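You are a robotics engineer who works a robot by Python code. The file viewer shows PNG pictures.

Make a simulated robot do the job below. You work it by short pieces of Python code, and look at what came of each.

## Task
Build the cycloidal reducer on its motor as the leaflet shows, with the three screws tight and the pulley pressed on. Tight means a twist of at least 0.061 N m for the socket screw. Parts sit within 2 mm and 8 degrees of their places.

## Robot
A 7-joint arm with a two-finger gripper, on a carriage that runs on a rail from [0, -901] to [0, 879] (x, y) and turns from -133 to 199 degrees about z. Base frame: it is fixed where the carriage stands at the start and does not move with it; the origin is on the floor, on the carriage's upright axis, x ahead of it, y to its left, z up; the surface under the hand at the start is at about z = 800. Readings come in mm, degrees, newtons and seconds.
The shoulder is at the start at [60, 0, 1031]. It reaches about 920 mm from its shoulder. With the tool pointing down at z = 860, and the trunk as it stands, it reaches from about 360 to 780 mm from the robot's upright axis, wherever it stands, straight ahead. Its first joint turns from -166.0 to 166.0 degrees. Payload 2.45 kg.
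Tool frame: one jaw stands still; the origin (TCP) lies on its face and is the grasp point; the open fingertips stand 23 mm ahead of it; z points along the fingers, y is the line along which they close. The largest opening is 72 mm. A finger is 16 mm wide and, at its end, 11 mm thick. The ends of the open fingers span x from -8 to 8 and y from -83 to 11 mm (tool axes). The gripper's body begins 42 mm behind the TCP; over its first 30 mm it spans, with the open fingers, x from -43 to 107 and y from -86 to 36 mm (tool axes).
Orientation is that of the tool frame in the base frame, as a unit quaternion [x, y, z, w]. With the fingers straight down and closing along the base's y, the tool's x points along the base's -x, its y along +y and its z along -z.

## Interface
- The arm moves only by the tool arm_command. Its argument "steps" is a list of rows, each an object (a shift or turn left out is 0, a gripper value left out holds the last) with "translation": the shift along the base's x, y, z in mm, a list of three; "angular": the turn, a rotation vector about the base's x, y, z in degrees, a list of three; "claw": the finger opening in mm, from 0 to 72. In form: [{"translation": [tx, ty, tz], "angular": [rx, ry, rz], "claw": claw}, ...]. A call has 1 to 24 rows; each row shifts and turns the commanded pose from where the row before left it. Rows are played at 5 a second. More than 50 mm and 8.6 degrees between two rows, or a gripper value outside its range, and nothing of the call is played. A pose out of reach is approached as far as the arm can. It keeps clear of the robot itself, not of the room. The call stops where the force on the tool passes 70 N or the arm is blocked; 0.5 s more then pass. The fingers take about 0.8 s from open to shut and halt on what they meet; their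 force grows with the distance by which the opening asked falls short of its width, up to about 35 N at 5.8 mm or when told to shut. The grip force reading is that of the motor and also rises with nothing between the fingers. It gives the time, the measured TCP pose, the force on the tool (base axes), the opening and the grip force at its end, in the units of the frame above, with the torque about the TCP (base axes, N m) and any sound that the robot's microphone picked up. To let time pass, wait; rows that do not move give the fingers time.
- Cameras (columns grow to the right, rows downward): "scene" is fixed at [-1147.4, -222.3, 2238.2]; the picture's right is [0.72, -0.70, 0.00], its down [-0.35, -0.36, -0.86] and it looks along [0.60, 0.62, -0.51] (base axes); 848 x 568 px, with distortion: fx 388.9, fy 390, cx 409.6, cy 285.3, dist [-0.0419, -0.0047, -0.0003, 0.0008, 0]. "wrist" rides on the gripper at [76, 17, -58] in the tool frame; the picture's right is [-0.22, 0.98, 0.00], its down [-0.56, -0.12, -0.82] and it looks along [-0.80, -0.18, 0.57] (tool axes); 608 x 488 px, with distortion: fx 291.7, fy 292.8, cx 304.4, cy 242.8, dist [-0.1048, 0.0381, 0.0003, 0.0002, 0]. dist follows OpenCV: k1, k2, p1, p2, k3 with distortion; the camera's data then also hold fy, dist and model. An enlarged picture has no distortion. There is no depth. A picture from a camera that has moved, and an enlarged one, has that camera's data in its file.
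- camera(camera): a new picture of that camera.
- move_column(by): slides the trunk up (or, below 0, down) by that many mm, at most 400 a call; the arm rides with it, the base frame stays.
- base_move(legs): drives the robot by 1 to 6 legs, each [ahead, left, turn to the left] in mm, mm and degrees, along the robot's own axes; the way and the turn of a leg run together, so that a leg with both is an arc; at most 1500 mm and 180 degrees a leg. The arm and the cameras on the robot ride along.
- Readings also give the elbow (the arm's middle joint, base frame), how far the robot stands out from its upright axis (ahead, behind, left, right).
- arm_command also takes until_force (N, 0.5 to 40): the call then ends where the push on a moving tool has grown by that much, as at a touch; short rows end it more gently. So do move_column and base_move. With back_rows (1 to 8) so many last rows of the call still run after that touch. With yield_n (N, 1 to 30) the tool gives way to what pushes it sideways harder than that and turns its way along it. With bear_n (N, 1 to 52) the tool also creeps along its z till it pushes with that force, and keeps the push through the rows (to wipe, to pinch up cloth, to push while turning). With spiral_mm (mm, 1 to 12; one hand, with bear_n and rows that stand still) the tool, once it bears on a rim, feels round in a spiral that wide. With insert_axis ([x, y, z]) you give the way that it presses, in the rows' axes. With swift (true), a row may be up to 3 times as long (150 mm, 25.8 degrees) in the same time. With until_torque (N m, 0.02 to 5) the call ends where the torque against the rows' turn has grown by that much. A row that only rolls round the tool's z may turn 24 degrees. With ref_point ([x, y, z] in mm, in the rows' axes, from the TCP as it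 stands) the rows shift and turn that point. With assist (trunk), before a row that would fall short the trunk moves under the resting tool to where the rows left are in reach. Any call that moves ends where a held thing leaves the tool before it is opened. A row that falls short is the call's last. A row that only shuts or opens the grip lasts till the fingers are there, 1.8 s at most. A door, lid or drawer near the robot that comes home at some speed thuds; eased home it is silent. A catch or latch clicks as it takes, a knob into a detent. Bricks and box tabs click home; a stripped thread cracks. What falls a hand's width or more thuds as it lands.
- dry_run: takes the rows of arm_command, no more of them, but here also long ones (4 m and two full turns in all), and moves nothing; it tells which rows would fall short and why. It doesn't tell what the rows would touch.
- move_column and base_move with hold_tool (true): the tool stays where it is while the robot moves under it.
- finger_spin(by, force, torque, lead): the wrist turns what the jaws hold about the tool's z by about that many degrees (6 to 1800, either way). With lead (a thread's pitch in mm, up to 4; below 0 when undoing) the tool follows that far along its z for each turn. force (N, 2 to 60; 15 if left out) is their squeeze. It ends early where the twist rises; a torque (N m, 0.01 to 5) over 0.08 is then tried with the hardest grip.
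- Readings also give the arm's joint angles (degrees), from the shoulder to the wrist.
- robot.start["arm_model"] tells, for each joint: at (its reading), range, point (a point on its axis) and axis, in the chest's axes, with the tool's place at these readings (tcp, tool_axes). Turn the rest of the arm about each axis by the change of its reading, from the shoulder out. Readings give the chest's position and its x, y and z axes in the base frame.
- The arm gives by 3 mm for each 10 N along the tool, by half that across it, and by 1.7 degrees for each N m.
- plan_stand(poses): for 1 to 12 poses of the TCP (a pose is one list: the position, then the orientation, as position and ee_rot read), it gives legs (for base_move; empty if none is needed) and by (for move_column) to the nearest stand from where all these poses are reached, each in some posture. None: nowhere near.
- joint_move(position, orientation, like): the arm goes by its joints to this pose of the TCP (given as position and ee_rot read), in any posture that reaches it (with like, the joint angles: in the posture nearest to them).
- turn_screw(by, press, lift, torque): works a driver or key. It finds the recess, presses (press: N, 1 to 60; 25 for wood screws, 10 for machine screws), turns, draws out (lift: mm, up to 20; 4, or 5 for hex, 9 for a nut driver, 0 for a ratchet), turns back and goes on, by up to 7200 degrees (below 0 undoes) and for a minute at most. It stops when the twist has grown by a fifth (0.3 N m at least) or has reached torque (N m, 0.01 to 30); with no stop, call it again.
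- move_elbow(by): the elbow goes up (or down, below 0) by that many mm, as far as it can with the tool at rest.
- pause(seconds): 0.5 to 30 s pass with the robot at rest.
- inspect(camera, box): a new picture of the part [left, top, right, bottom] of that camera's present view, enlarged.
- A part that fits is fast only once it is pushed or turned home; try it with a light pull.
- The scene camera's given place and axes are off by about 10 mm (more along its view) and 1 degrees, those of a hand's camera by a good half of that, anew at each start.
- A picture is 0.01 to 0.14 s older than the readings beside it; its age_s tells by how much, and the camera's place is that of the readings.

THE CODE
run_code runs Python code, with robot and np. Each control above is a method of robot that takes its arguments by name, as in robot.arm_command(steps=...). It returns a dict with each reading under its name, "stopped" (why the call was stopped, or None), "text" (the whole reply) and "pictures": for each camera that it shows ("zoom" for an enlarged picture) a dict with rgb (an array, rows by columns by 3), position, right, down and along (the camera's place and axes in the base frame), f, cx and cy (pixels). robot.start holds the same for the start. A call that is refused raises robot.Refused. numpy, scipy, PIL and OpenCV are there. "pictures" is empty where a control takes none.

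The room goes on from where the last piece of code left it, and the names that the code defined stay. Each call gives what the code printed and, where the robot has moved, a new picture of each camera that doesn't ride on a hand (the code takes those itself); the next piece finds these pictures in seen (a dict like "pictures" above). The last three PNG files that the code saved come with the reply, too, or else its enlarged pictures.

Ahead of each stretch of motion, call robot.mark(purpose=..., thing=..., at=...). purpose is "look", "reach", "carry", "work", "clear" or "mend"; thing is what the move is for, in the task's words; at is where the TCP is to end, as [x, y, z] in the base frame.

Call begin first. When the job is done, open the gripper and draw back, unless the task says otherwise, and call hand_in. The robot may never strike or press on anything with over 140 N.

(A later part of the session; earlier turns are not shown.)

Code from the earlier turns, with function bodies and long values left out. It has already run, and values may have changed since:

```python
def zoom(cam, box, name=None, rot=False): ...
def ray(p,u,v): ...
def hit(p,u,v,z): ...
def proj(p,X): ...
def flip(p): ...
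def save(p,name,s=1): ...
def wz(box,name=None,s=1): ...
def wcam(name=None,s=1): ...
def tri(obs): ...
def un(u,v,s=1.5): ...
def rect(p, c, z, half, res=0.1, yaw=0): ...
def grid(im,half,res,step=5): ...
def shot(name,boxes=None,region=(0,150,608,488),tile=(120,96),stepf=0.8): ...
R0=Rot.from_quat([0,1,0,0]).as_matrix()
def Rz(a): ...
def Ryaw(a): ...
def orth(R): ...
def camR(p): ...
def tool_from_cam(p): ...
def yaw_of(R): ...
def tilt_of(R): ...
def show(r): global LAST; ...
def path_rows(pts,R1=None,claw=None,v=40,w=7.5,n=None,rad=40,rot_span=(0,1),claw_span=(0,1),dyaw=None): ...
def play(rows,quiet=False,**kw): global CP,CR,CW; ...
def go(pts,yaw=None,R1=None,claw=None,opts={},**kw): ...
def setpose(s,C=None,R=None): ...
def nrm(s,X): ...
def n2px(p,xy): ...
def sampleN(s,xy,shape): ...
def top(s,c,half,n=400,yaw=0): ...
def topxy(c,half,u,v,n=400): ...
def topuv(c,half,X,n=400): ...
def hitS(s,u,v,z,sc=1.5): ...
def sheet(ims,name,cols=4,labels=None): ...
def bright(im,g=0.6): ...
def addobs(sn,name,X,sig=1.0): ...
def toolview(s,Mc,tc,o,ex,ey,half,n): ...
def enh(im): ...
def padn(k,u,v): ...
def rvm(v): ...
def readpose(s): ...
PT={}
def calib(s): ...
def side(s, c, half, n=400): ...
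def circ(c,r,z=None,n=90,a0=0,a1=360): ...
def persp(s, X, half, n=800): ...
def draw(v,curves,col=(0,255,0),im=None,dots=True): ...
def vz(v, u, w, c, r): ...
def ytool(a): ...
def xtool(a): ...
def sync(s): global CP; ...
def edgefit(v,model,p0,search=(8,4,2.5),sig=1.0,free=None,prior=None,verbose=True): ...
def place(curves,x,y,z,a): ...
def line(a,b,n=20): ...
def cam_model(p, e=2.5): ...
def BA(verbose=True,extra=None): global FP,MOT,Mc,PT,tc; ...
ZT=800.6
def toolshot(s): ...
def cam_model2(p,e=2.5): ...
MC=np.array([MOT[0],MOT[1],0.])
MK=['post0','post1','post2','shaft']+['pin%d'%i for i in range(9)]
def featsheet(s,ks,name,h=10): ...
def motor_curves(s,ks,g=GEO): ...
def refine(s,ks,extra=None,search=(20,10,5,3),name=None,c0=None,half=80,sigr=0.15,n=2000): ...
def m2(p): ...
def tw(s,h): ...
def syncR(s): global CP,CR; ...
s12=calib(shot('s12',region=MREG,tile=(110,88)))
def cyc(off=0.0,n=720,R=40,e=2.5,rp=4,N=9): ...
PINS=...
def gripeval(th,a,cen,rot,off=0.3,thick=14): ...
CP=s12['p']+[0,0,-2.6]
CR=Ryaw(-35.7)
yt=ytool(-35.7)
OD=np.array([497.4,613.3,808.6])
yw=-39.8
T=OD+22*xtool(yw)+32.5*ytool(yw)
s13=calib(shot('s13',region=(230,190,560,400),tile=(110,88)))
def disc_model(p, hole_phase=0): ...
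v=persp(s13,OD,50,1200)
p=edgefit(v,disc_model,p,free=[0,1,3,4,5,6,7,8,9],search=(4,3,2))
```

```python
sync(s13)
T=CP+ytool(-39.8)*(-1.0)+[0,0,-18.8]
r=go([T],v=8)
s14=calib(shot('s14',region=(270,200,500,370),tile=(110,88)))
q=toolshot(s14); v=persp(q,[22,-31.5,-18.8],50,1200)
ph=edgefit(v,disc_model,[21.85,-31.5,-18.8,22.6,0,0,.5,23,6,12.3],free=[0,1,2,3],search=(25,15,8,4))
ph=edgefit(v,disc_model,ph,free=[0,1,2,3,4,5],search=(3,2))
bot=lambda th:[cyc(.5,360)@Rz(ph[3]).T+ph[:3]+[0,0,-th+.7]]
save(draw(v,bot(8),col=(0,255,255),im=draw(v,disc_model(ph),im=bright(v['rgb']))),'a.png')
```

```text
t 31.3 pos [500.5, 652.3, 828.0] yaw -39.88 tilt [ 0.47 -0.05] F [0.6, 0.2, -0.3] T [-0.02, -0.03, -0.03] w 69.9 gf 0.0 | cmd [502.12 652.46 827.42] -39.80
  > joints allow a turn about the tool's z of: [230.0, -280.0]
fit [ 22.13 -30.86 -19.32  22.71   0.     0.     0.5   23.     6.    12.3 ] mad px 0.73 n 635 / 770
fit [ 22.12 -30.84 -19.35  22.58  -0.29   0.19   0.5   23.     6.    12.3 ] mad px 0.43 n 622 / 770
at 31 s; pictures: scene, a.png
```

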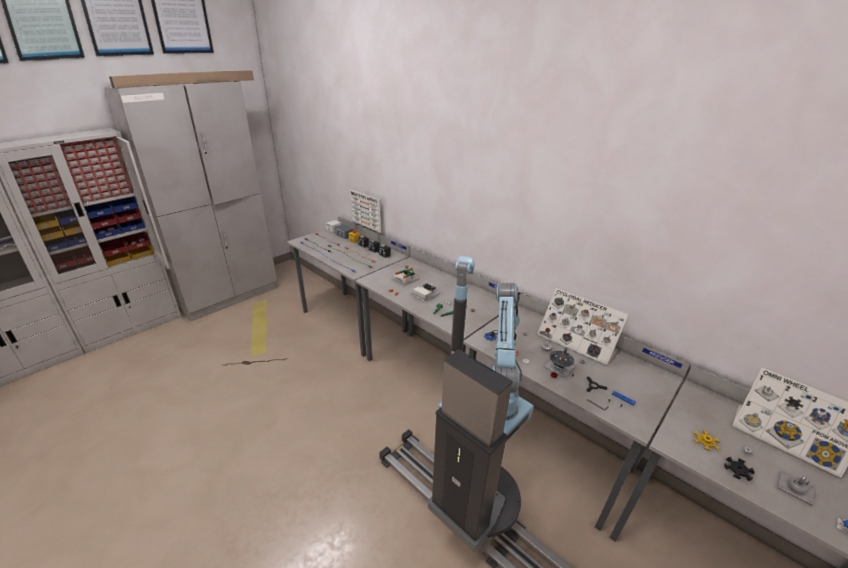

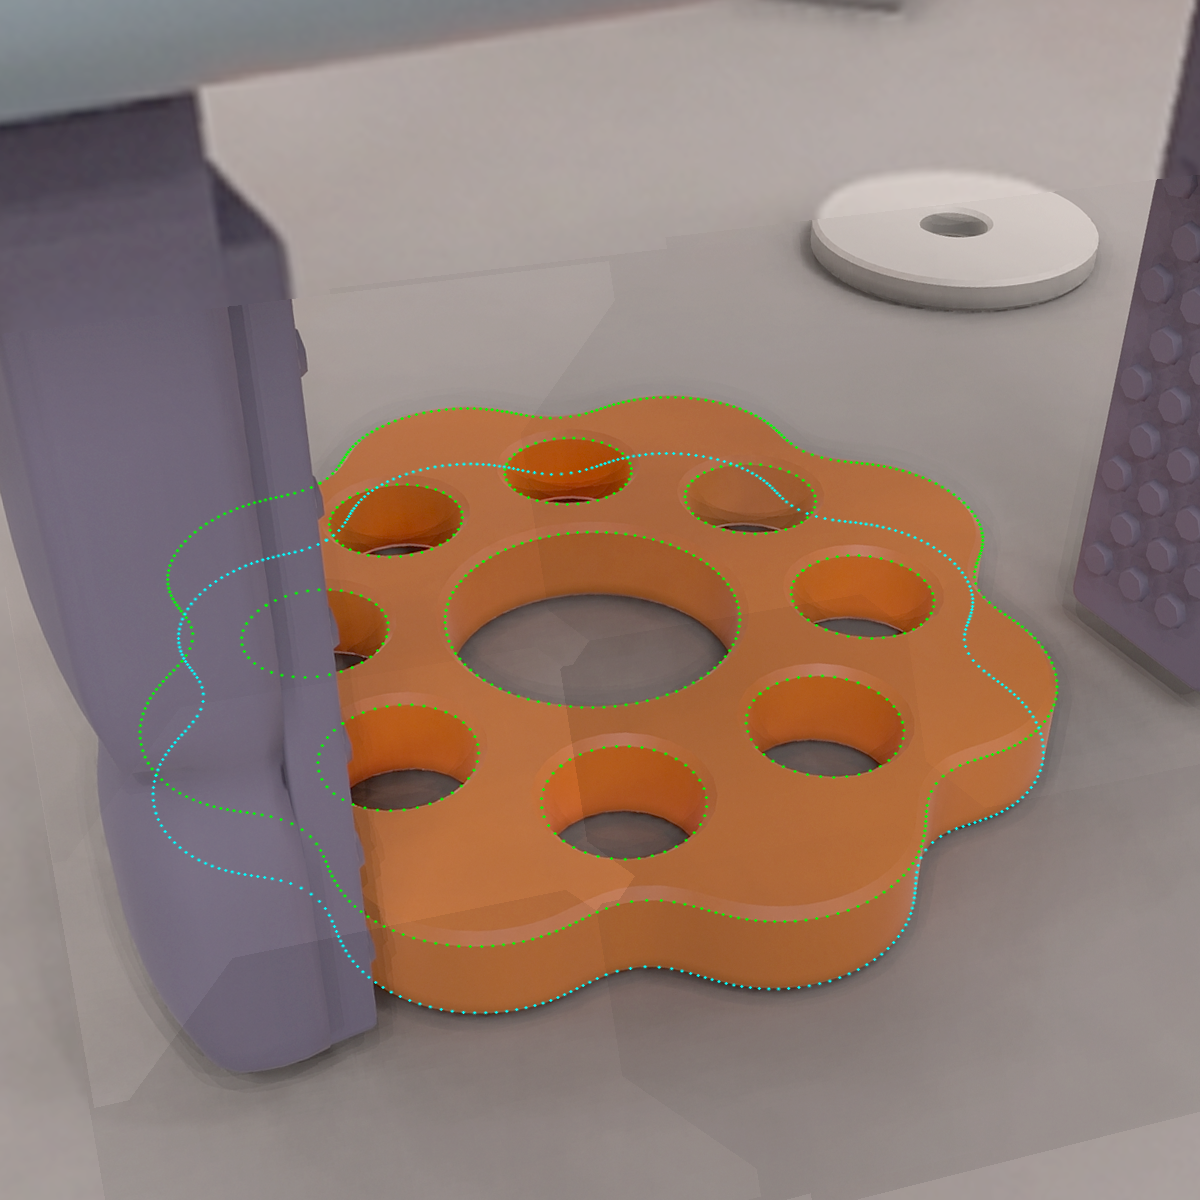

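```python
robot.mark(purpose='carry',thing='orange disc',at=[598,391,912])
r=play([{'translation':[0,0,-0.8]},{'claw':0},{'translation':[0,0,2]},{'translation':[0,0,4]},{'translation':[0,0,4]}])
s15=calib(shot('s15',region=(270,200,500,370),tile=(110,88)))
q=toolshot(s15); v=persp(q,[22,-30,-18.8],50,1200)
ph=edgefit(v,disc_model,[22.1,-29.7,-18.7,22.6,0,0,.5,23,6,12.3],free=[0,1,2,3],search=(25,15,8,4))
ph=edgefit(v,disc_model,ph,free=[0,1,2,3,4,5],search=(8,4,2)); ph15=ph.copy()
save(draw(v,disc_model(ph),im=bright(v['rgb'])),'a.png')
```

```text
t 33.1 pos [500.3, 651.6, 835.8] yaw -39.88 tilt [ 0.47 -0.05] F [0.3, 0.1, -1.0] T [-0.04, -0.04, -0.01] w 59.1 gf 34.0 | cmd [502.12 652.46 836.62] -39.80
  > joints allow a turn about the tool's z of: [230.0, -270.0]
fit [ 23.47 -29.8  -18.1   22.18   0.     0.     0.5   23.     6.    12.3 ] mad px 0.69 n 627 / 770
fit [ 23.32 -29.68 -18.    22.08  -0.21   0.25   0.5   23.     6.    12.3 ] mad px 0.50 n 607 / 770
at 33 s; pictures: scene, a.png
```

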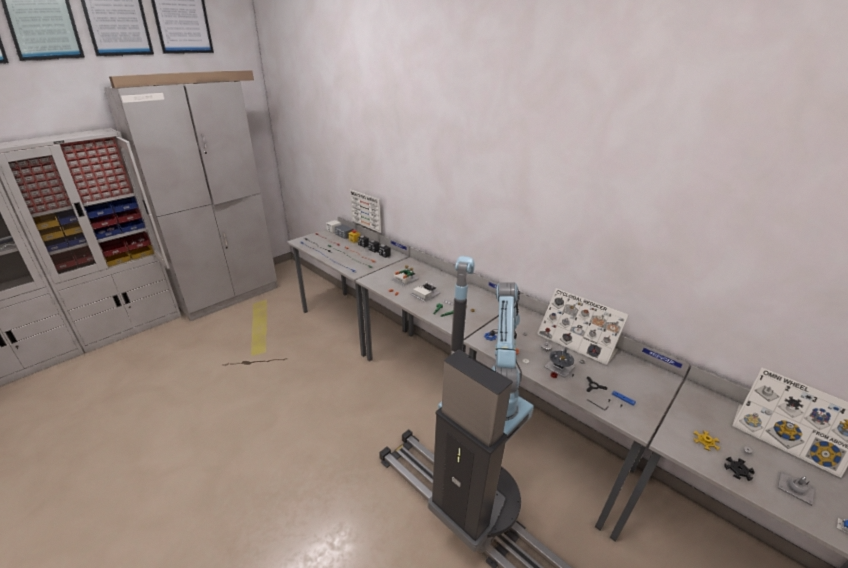

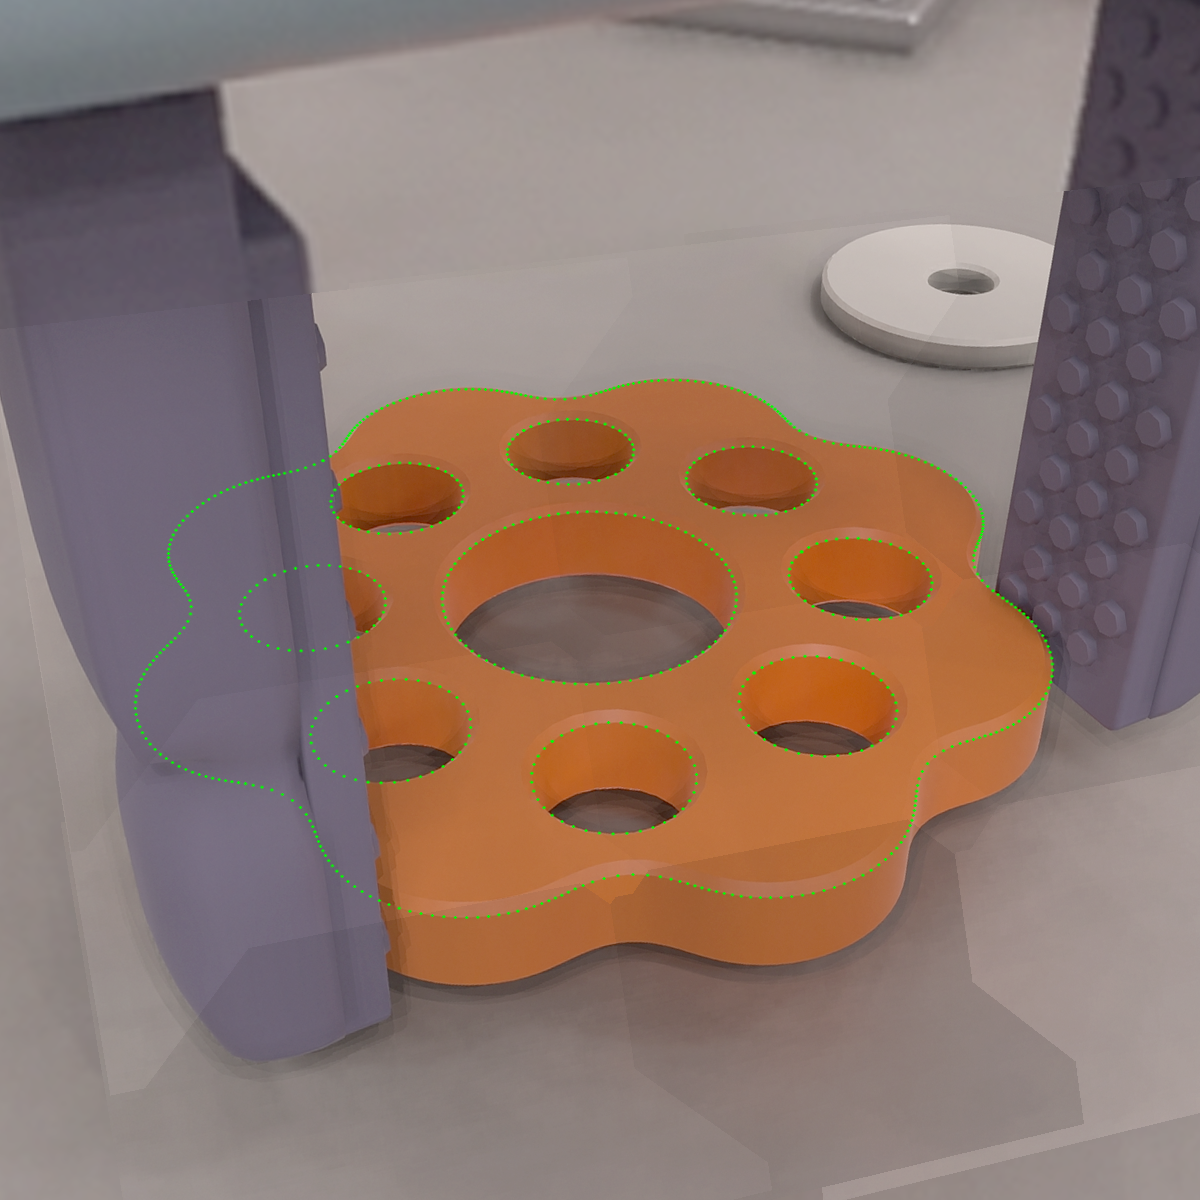

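```python
from scipy.optimize import minimize
PROF=cyc(.5,2880)[:,:2]
def clear_all(x,y,phi,ph,w,cam_c,th0):
    # disc centre (x,y), valley angle phi in the assembly frame; th0: nominal tool-x direction
    Rd=Rz(phi)[:2,:2]; pr=PROF@Rd.T+[x,y]
    dp=np.array([np.linalg.norm(pr-p[:2],axis=1).min()-4 for p in PINS[:9]])
    yw=phi-ph[3]; yw+=45*np.round((th0-180-yw)/45)
    Rt=Rz(yw)[:2,:2]; t=np.array([x,y])-Rt@ph[:2]
    P=(PINS[:,:2]-t)@Rt
    def clr(y0,y1):
        dx=np.maximum(0,abs(P[:,0])-8); dy=np.maximum(0,np.maximum(y0-P[:,1],P[:,1]-y1)); return np.hypot(dx,dy)-PINS[:,2]
    return dp,clr(0,14),clr(-w-14,-w),12.3-11.88-np.hypot(x-cam_c[0],y-cam_c[1]),yw
for need in (0.3,0.15,0.0):
  for camneed in (-5,-0.25):
    def cons(z):
        dp,f,m,c,_=clear_all(*z[:3],ph15,59.1,(2.5,0),200); return np.r_[dp-need,f-z[3],m-z[3],c-camneed]
    s_=minimize(lambda z:-z[3],[2.35,.85,-2.5,0],constraints={'type':'ineq','fun':cons},method='SLSQP',options=dict(eps=1e-3))
    dp,f,m,c,yw=clear_all(*s_.x[:3],ph15,59.1,(2.5,0),200); print(need,camneed,s_.x,'disc',dp.min().round(2),'fixed',np.sort(f)[:2],'mov',np.sort(m)[:2],'cam %.2f yaw %.2f'%(c,yw))
for b in (0,10,15,20,25):
    dp,f,m,c,yw=clear_all(2.5*np.cos(np.radians(b)),2.5*np.sin(np.radians(b)),-b/8,ph15,59.1,(2.5,0),200); print(b,dp.min().round(2),np.sort(f)[:2],np.sort(m)[:2],round(c,2),yw)
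```

```text
0.3 -5 [ 2.58  1.   -2.69  0.37] disc 0.3 fixed [0.37 1.77] mov [0.37 1.45] cam -0.58 yaw 20.23
0.3 -0.25 [ 2.39  0.66 -2.51 -0.12] disc 0.3 fixed [-0.12  2.19] mov [0.59 1.62] cam -0.25 yaw 20.41
0.15 -5 [ 2.76  1.06 -2.7   0.47] disc 0.15 fixed [0.47 1.57] mov [0.47 1.26] cam -0.67 yaw 20.22
0.15 -0.25 [ 2.4   0.66 -2.94  0.19] disc 0.15 fixed [0.19 1.88] mov [0.29 1.9 ] cam -0.25 yaw 19.98
0.0 -5 [ 2.93  1.12 -2.71  0.56] disc 0.0 fixed [0.56 1.38] mov [0.56 1.09] cam -0.78 yaw 20.21
0.0 -0.25 [ 2.63  0.66 -3.1   0.34] disc 0.0 fixed [0.34 1.55] mov [0.34 1.8 ] cam -0.25 yaw 19.82
0 0.5 [-2.5   4.08] [0.07 2.91] 0.42 22.921242828567298
10 0.5 [-1.23  3.07] [0.78 1.7 ] -0.02 21.671242828567298
15 0.5 [-0.58  2.6 ] [1.07 1.17] -0.23 21.046242828567298
20 0.5 [0.07 2.16] [0.43 1.58] -0.45 20.421242828567298
25 0.5 [0.71 1.74] [-0.21  2.02] -0.66 19.796242828567298
at 33 s; pictures: none, as the robot has not moved
```

```python
CP=s15['p'].copy()
yw=-90-ph15[3]+45
T=MC+[0,-2.5,894.5+8]-Rz(yw)@ph15[:3]; print(T,yw)
robot.mark(purpose='carry',thing='orange disc',at=(T-[0,0,8.5]).tolist())
r=go([[CP[0],CP[1],880],[540,540,945],[T[0],T[1],945],T],yaw=yw,rad=60,v=36,rot_span=(0.05,0.85))
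s16=calib(shot('s16',region=(220,200,560,440),tile=(110,88))); save(s16['full'],'a.png',1.5)
q=toolshot(s16); v=persp(q,[22,-30,-18.8],50,1200)
ph16=edgefit(v,disc_model,ph15,free=[0,1,2,3,4,5],search=(8,4,2))
featsheet(s16,MK,'b.png')
```

```text
[595.93 389.35 920.5 ] -67.0787571714327
t 35.7 pos [598.2, 390.6, 922.1] yaw -67.41 tilt [ 0.16 -0.38] F [1.4, 0.1, -0.3] T [0.0, 0.0, 0.01] w 59.1 gf 33.8 | cmd [595.93 389.35 920.5 ] -67.08
  > joints allow a turn about the tool's z of: [230.0, -260.0]
fit [ 23.33 -29.7  -18.02  22.07  -0.21   0.27   0.5   23.     6.    12.3 ] mad px 0.46 n 617 / 770
at 36 s; pictures: scene, a.png, b.png
```

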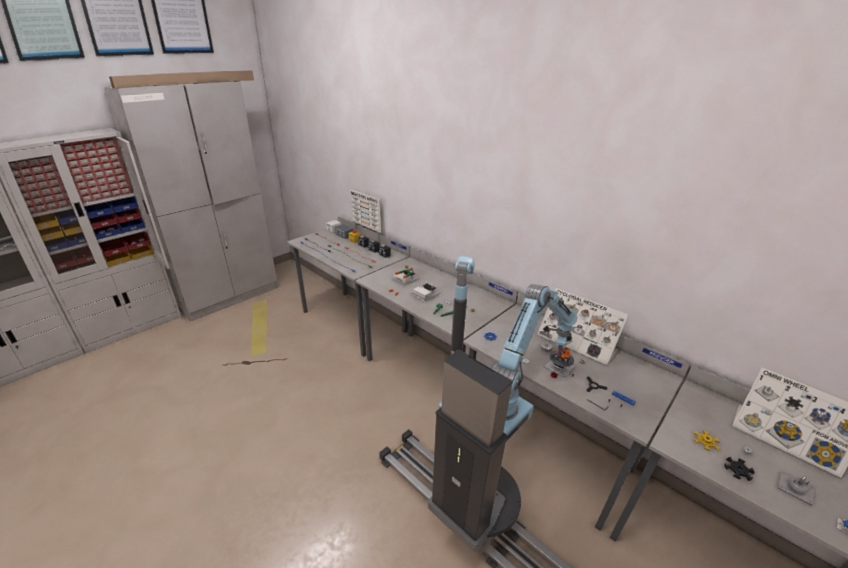

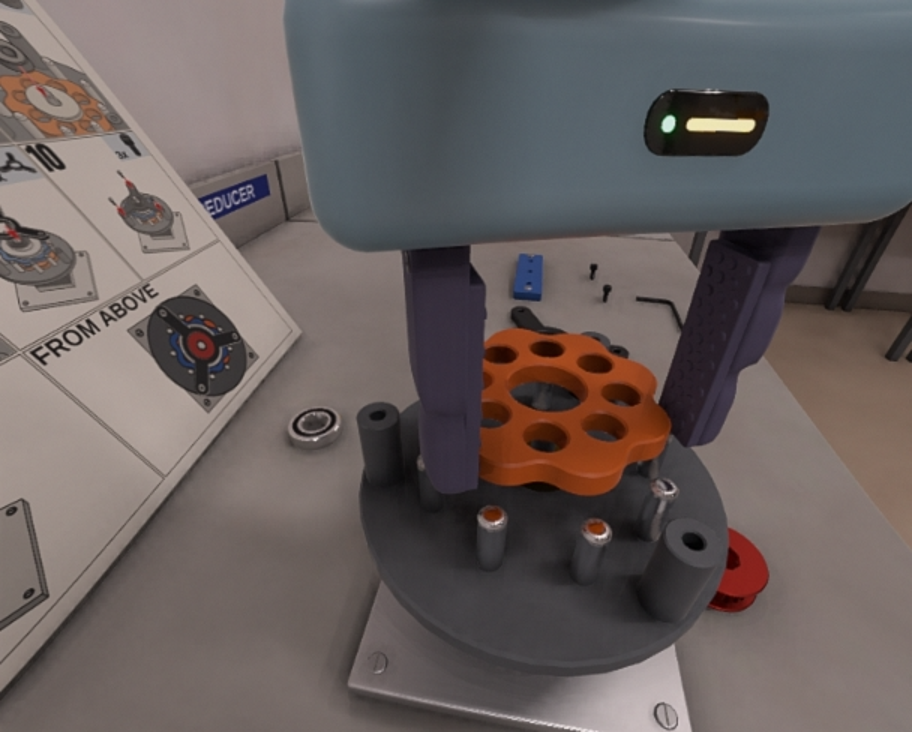

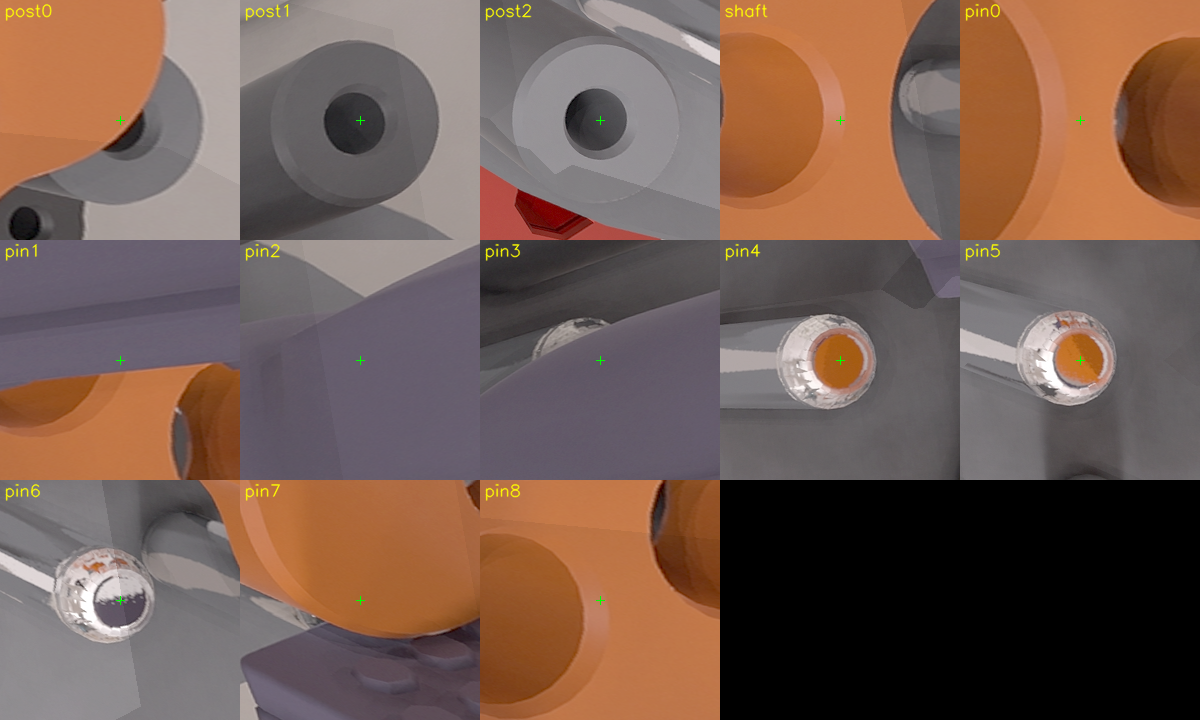

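```python
KS=['post1','post2','pin4','pin5','pin6']
v=refine(s16,KS,name='a.png')
def rep(s,ph,tgt):
    d=tw(s,ph[:3])-tgt; a=(ph[3]+yaw_of(s['Rt'])); n=s['Rt']@R0.T@rvm([ph[4],ph[5],0])@[0,0,1.]
    print('off',d,'angle %.2f'%a,'part tilt',np.degrees(n[:2])); return d,a
DC=MC+[0,-2.5,0]
d,a=rep(s16,ph16,DC)
def nudge(s,ph,tgt,ang,mod=360,v=5,early=0.5,opts={},extra=[],gain=1.0):
    global CP
    d,a=rep(s,ph,tgt); da=(ang-a+mod/2)%mod-mod/2 if ang is not None else 0
    c=tw(s,ph[:3]); CP=s['p'].copy(); T=c-d*[gain,gain,1]+Rz(da)@(CP-c)
    mid=[T[0],T[1],CP[2]+(T[2]-CP[2])*early]
    return play(path_rows([mid,T],Rz(da)@CR,v=v,rad=1.5,rot_span=(0,early))+extra,**opts)
r=nudge(s16,ph16,DC+[0,0,889.6+8],-90,45,v=3,opts=dict(until_force=4))
s17=calib(shot('s17',region=(220,215,520,420),tile=(110,88))); v=refine(s17,KS,name='b.png'); d,a=rep(s17,ph16,DC)
```

```text
fit [-0.13  0.12  0.21  0.01  0.06 -0.04] mad px 0.26 n 444 / 510
tool [597.67 390.16 921.98] yaw -67.34 tilt [ 0.25 -0.28] vs reading [ 0.07 -0.1  -0.2 ]
off [  1.66   0.78 904.04] angle -45.27 part tilt [0.05 0.11]
off [1.66 0.78 6.44] angle -45.27 part tilt [0.05 0.11]
t 36.7 pos [595.8, 389.7, 915.3] yaw -67.41 tilt [ 0.16 -0.38] F [-0.5, -0.7, 0.6] T [0.0, -0.02, -0.01] w 59.1 gf 34.1 | cmd [595.86 389.47 915.54] -66.81
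  > joints allow a turn about the tool's z of: [230.0, -260.0]
fit [-0.06  0.01  0.48 -0.04  0.08 -0.07] mad px 0.28 n 447 / 510
tool [594.57 389.07 914.53] yaw -67.33 tilt [ 0.21 -0.31] vs reading [-0.01 -0.   -0.44]
off [ -1.44  -0.32 896.63] angle -45.26 part tilt [0.08 0.14]
at 37 s; pictures: scene, a.png, b.png
```

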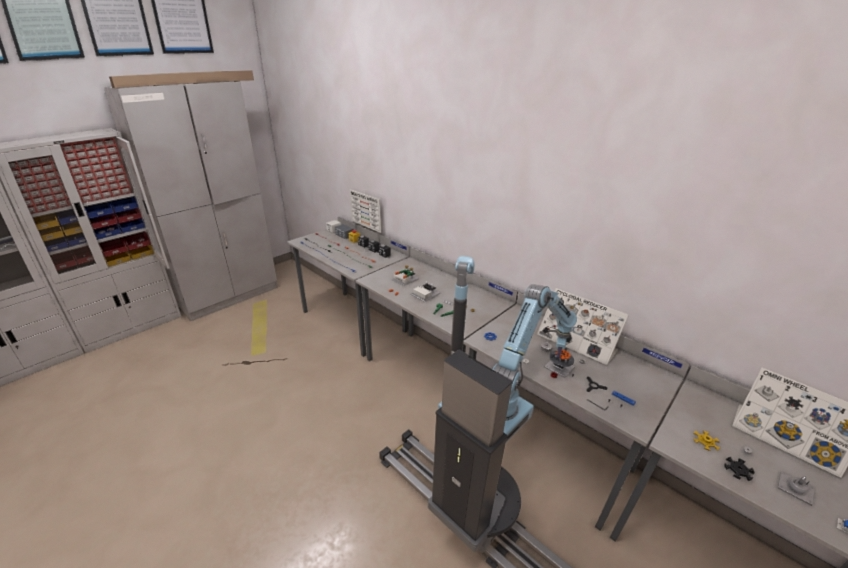

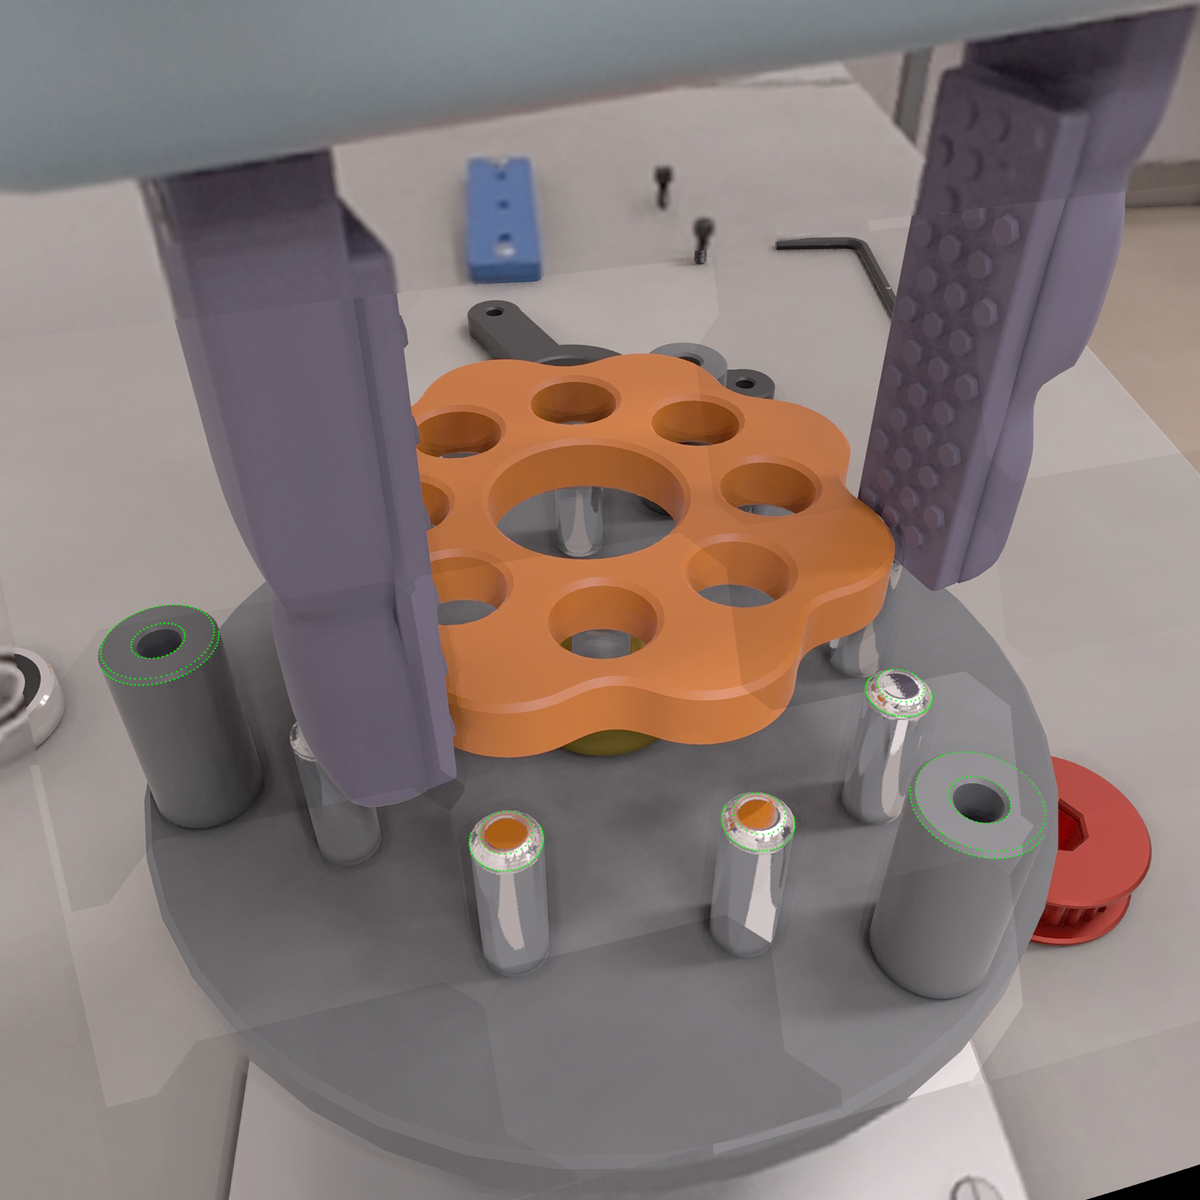

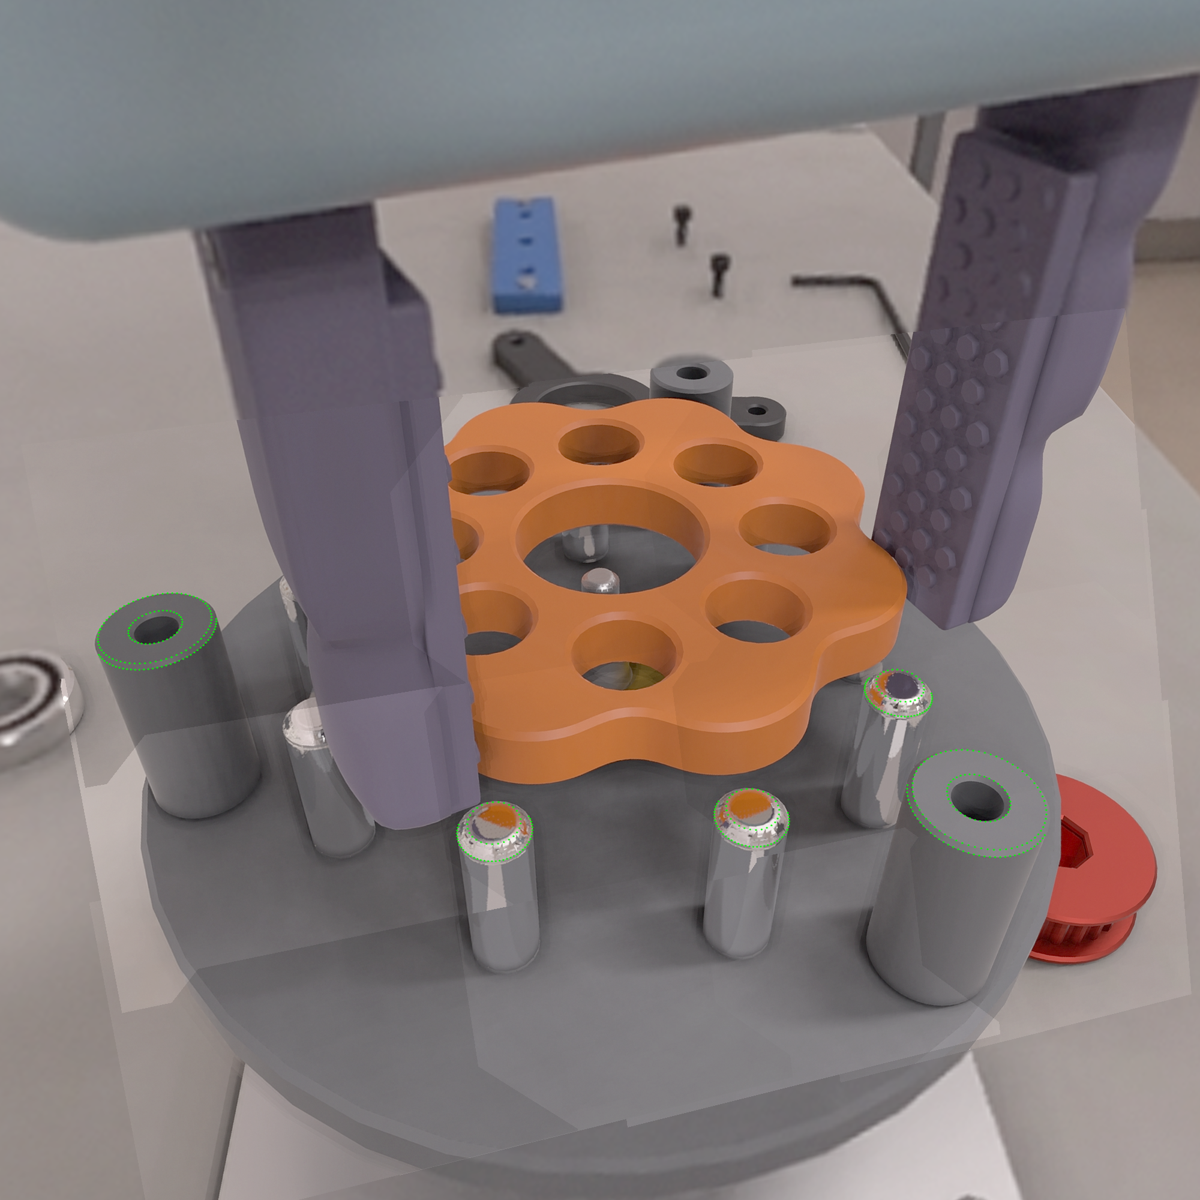

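```python
CP=s17['p'].copy()
r=play([{'translation':[0.7,0.2,0]},{'translation':[0.6,0.1,-0.3]},{'translation':[0,0,-0.7]}],until_force=4)
s18=calib(shot('s18',region=(220,215,520,420),tile=(110,88))); v=refine(s18,KS); d,a=rep(s18,ph16,DC)
```

```text
t 37.8 pos [596.9, 389.9, 912.9] yaw -67.41 tilt [ 0.16 -0.38] F [0.1, 0.4, 0.1] T [-0.01, 0.02, 0.0] w 59.1 gf 34.3 | cmd [595.87 389.37 913.53] -66.81
  > joints allow a turn about the tool's z of: [230.0, -260.0]
fit [-0.76  0.54  0.16  0.03  0.07 -0.03] mad px 0.24 n 445 / 510
tool [596.01 389.09 912.93] yaw -67.33 tilt [ 0.22 -0.3 ] vs reading [ 0.71 -0.52 -0.15]
off [ -0.    -0.3  895.01] angle -45.26 part tilt [0.07 0.13]
at 38 s; pictures: scene, 374_zoom.png, 375_zoom.png, 376_zoom.png
```

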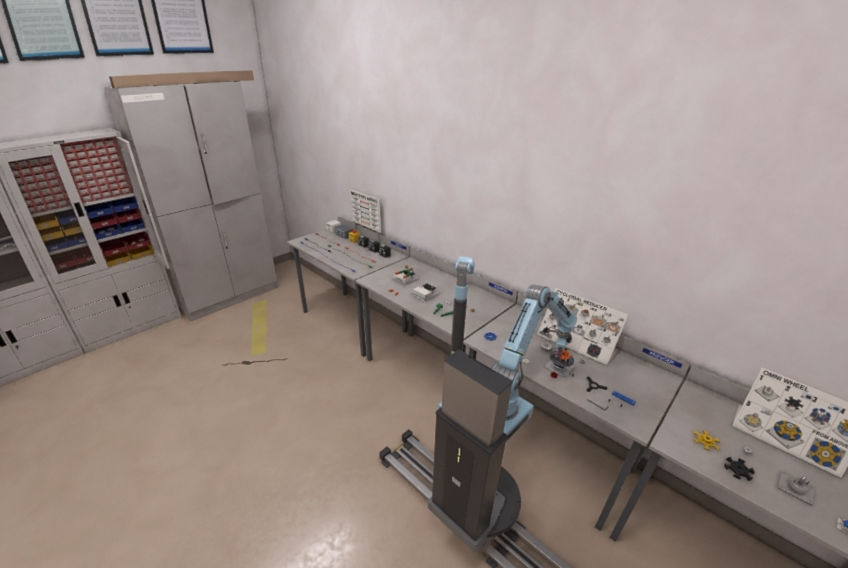

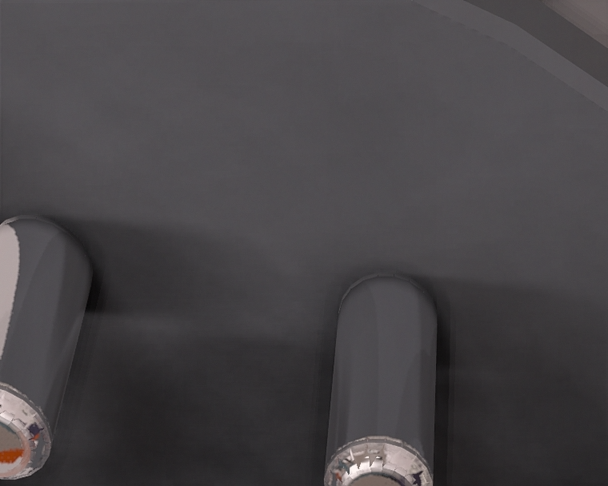

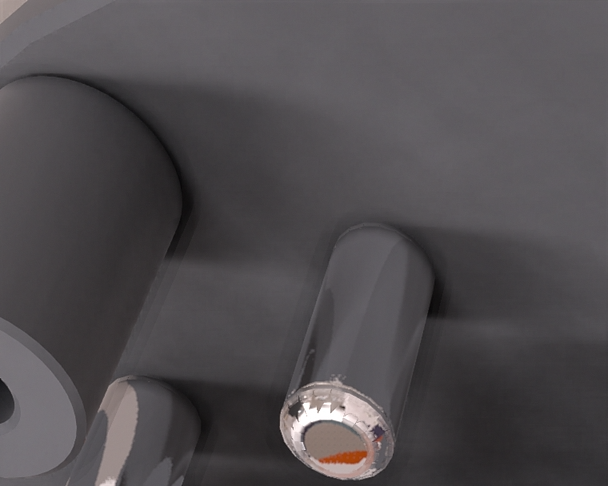

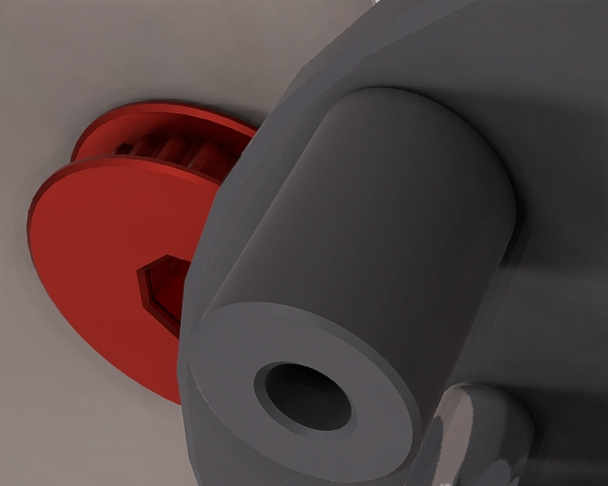

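```python
CP=s18['p'].copy()
r=play([{'translation':[0.15,0.3,-0.5]},{'translation':[0,0,-0.5]},{'translation':[0,0,-0.4]}],until_force=3)
s19=calib(shot('s19',region=(220,215,520,420),tile=(110,88))); v=refine(s19,KS,name='a.png'); d,a=rep(s19,ph16,DC)
```

```text
t 38.9 pos [595.9, 390.4, 912.6] yaw -67.41 tilt [ 0.16 -0.38] F [-0.4, -0.3, 0.1] T [0.0, 0.02, -0.03] w 59.1 gf 34.2 | cmd [596.16 389.39 911.53] -66.81
  > joints allow a turn about the tool's z of: [230.0, -260.0]
fit [-0.83 -0.1   0.39 -0.02  0.04 -0.03] mad px 0.26 n 443 / 510
tool [595.76 389.84 911.81] yaw -67.33 tilt [ 0.21 -0.32] vs reading [ 0.79  0.1  -0.36]
off [ -0.26   0.44 893.91] angle -45.25 part tilt [0.09 0.15]
at 39 s; pictures: scene, a.png
```

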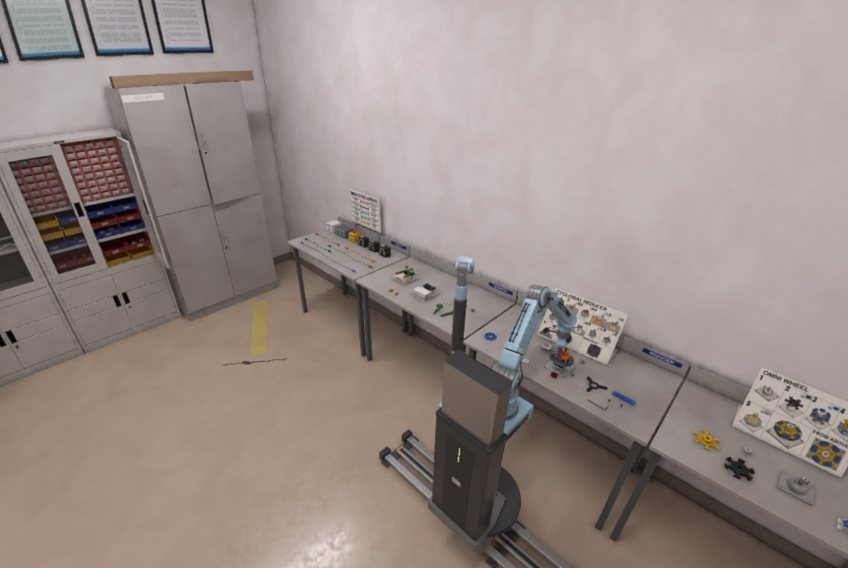

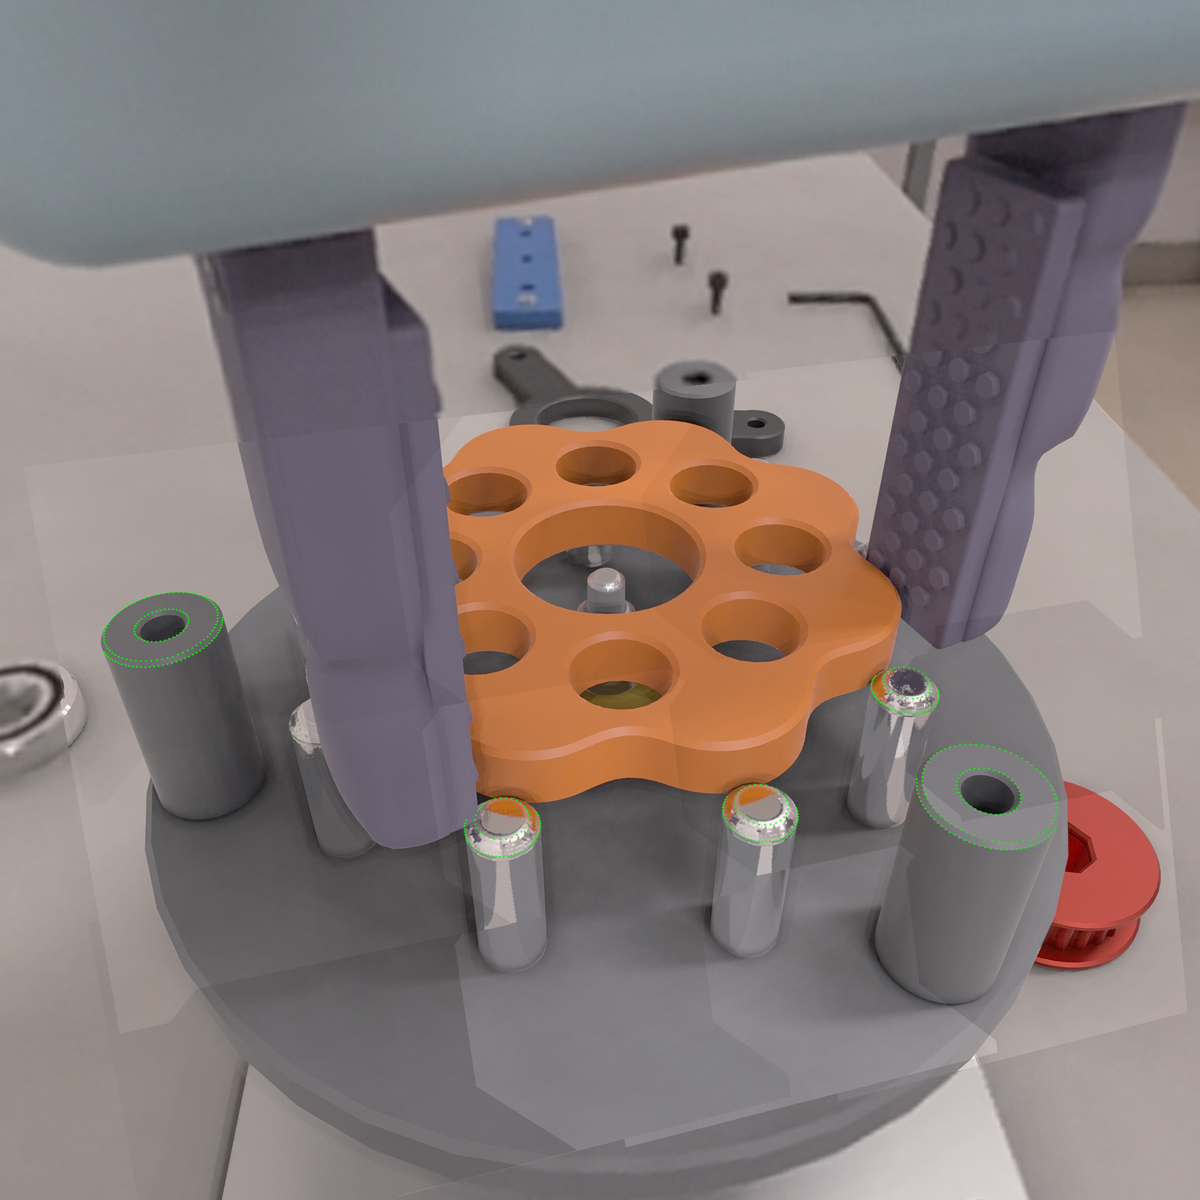

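```python
robot.mark(purpose='clear',thing='orange disc',at=s19['p'].tolist())
r=play([{'claw':67}])
s20=calib(shot('s20',region=(220,215,520,420),tile=(110,88))); v=refine(s20,KS+['pin7'])
v=persp(s20,DC+[0,0,875],60,1200)
p=edgefit(v,disc_model,[DC[0],DC[1],874.8,-90,0,0,.5,23,6,12.3],free=[0,1,2,3],search=(15,8,4))
p=edgefit(v,disc_model,p,free=[0,1,2,3,4,5],search=(4,2)); print(p[:3]-DC)
save(draw(v,disc_model(p),im=bright(v['rgb'])),'a.png')
```

```text
t 39.5 pos [596.0, 390.3, 912.8] yaw -67.41 tilt [ 0.16 -0.38] F [0.1, 0.5, -0.1] T [0.01, -0.01, -0.01] w 67.1 gf 0.3 | cmd [596.16 389.39 911.53] -66.81
  > mean force: [-0.13, -0.01, -0.28]
  > joints allow a turn about the tool's z of: [230.0, -260.0]
fit [-0.97 -0.16  0.29 -0.09  0.05 -0.02] mad px 0.26 n 499 / 580
tool [596.   389.73 912.14] yaw -67.34 tilt [ 0.22 -0.25] vs reading [ 0.94  0.13 -0.23]
fit [577.08 356.61 874.69 -88.37   0.     0.     0.5   23.     6.    12.3 ] mad px 0.27 n 616 / 770
fit [577.06 356.45 874.55 -88.36  -0.16   0.02   0.5   23.     6.    12.3 ] mad px 0.27 n 592 / 770
[ -0.61   0.13 874.55]
at 40 s; pictures: scene, a.png
```

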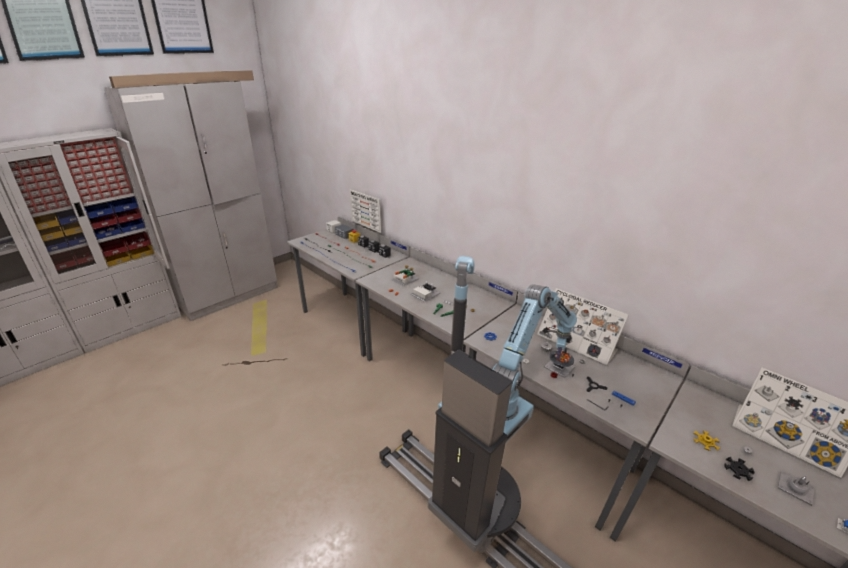

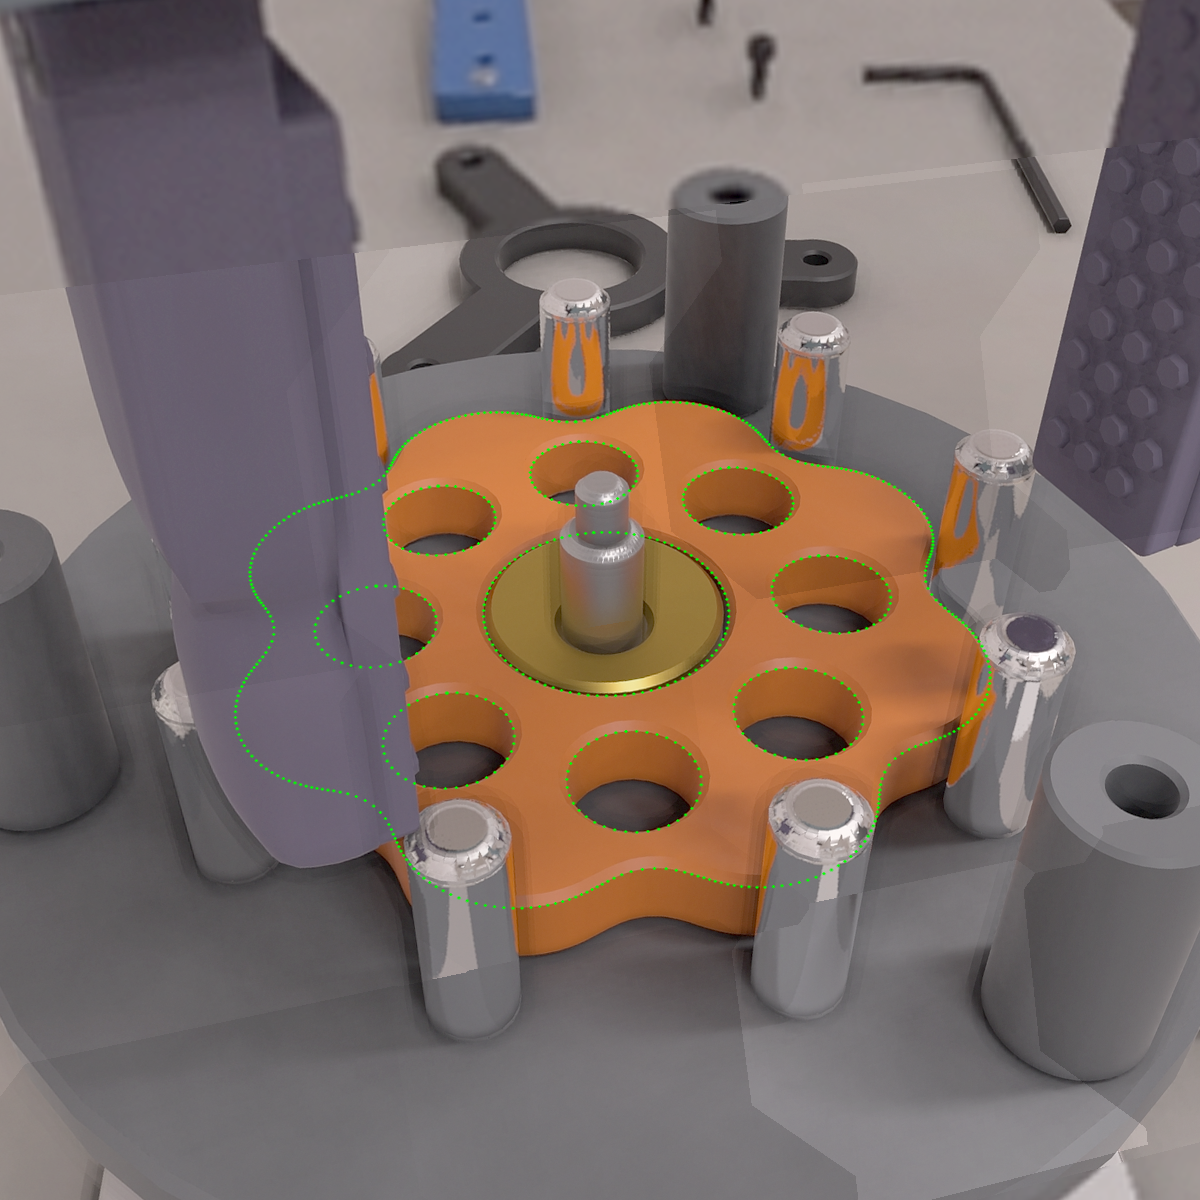

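```python
pO=p.copy()
CP=s20['p'].copy(); CR=Ryaw(-67.2)
WS=PT['wash'].copy(); WS[2]=803.6; yw=-60
T=WS+19.2*ytool(yw); T[2]=ZT+23+16
robot.mark(purpose='reach',thing='white washer',at=[T[0],T[1],ZT+23])
r=go([[CP[0],CP[1],948],[T[0]+10,T[1]-15,935],[T[0],T[1],880],T],yaw=yw,claw=46,v=38,rad=35,claw_span=(0.3,1))
s21=calib(shot('s21',region=(250,230,470,400),tile=(110,88)))
v=persp(s21,WS,25,900); save(bright(v['rgb']),'a.png')
save(grid(top(s21,WS,24,800),24,.06,2),'b.png')
```

```text
t 41.9 pos [504.0, 525.2, 838.3] yaw -60.00 tilt [ 0.03 -0.41] F [0.3, -0.6, 0.0] T [-0.03, 0.03, 0.0] w 46.2 gf 0.0 | cmd [504.64 523.97 839.6 ] -60.00
  > joints allow a turn about the tool's z of: [230.0, -290.0]
at 42 s; pictures: scene, a.png, b.png
```

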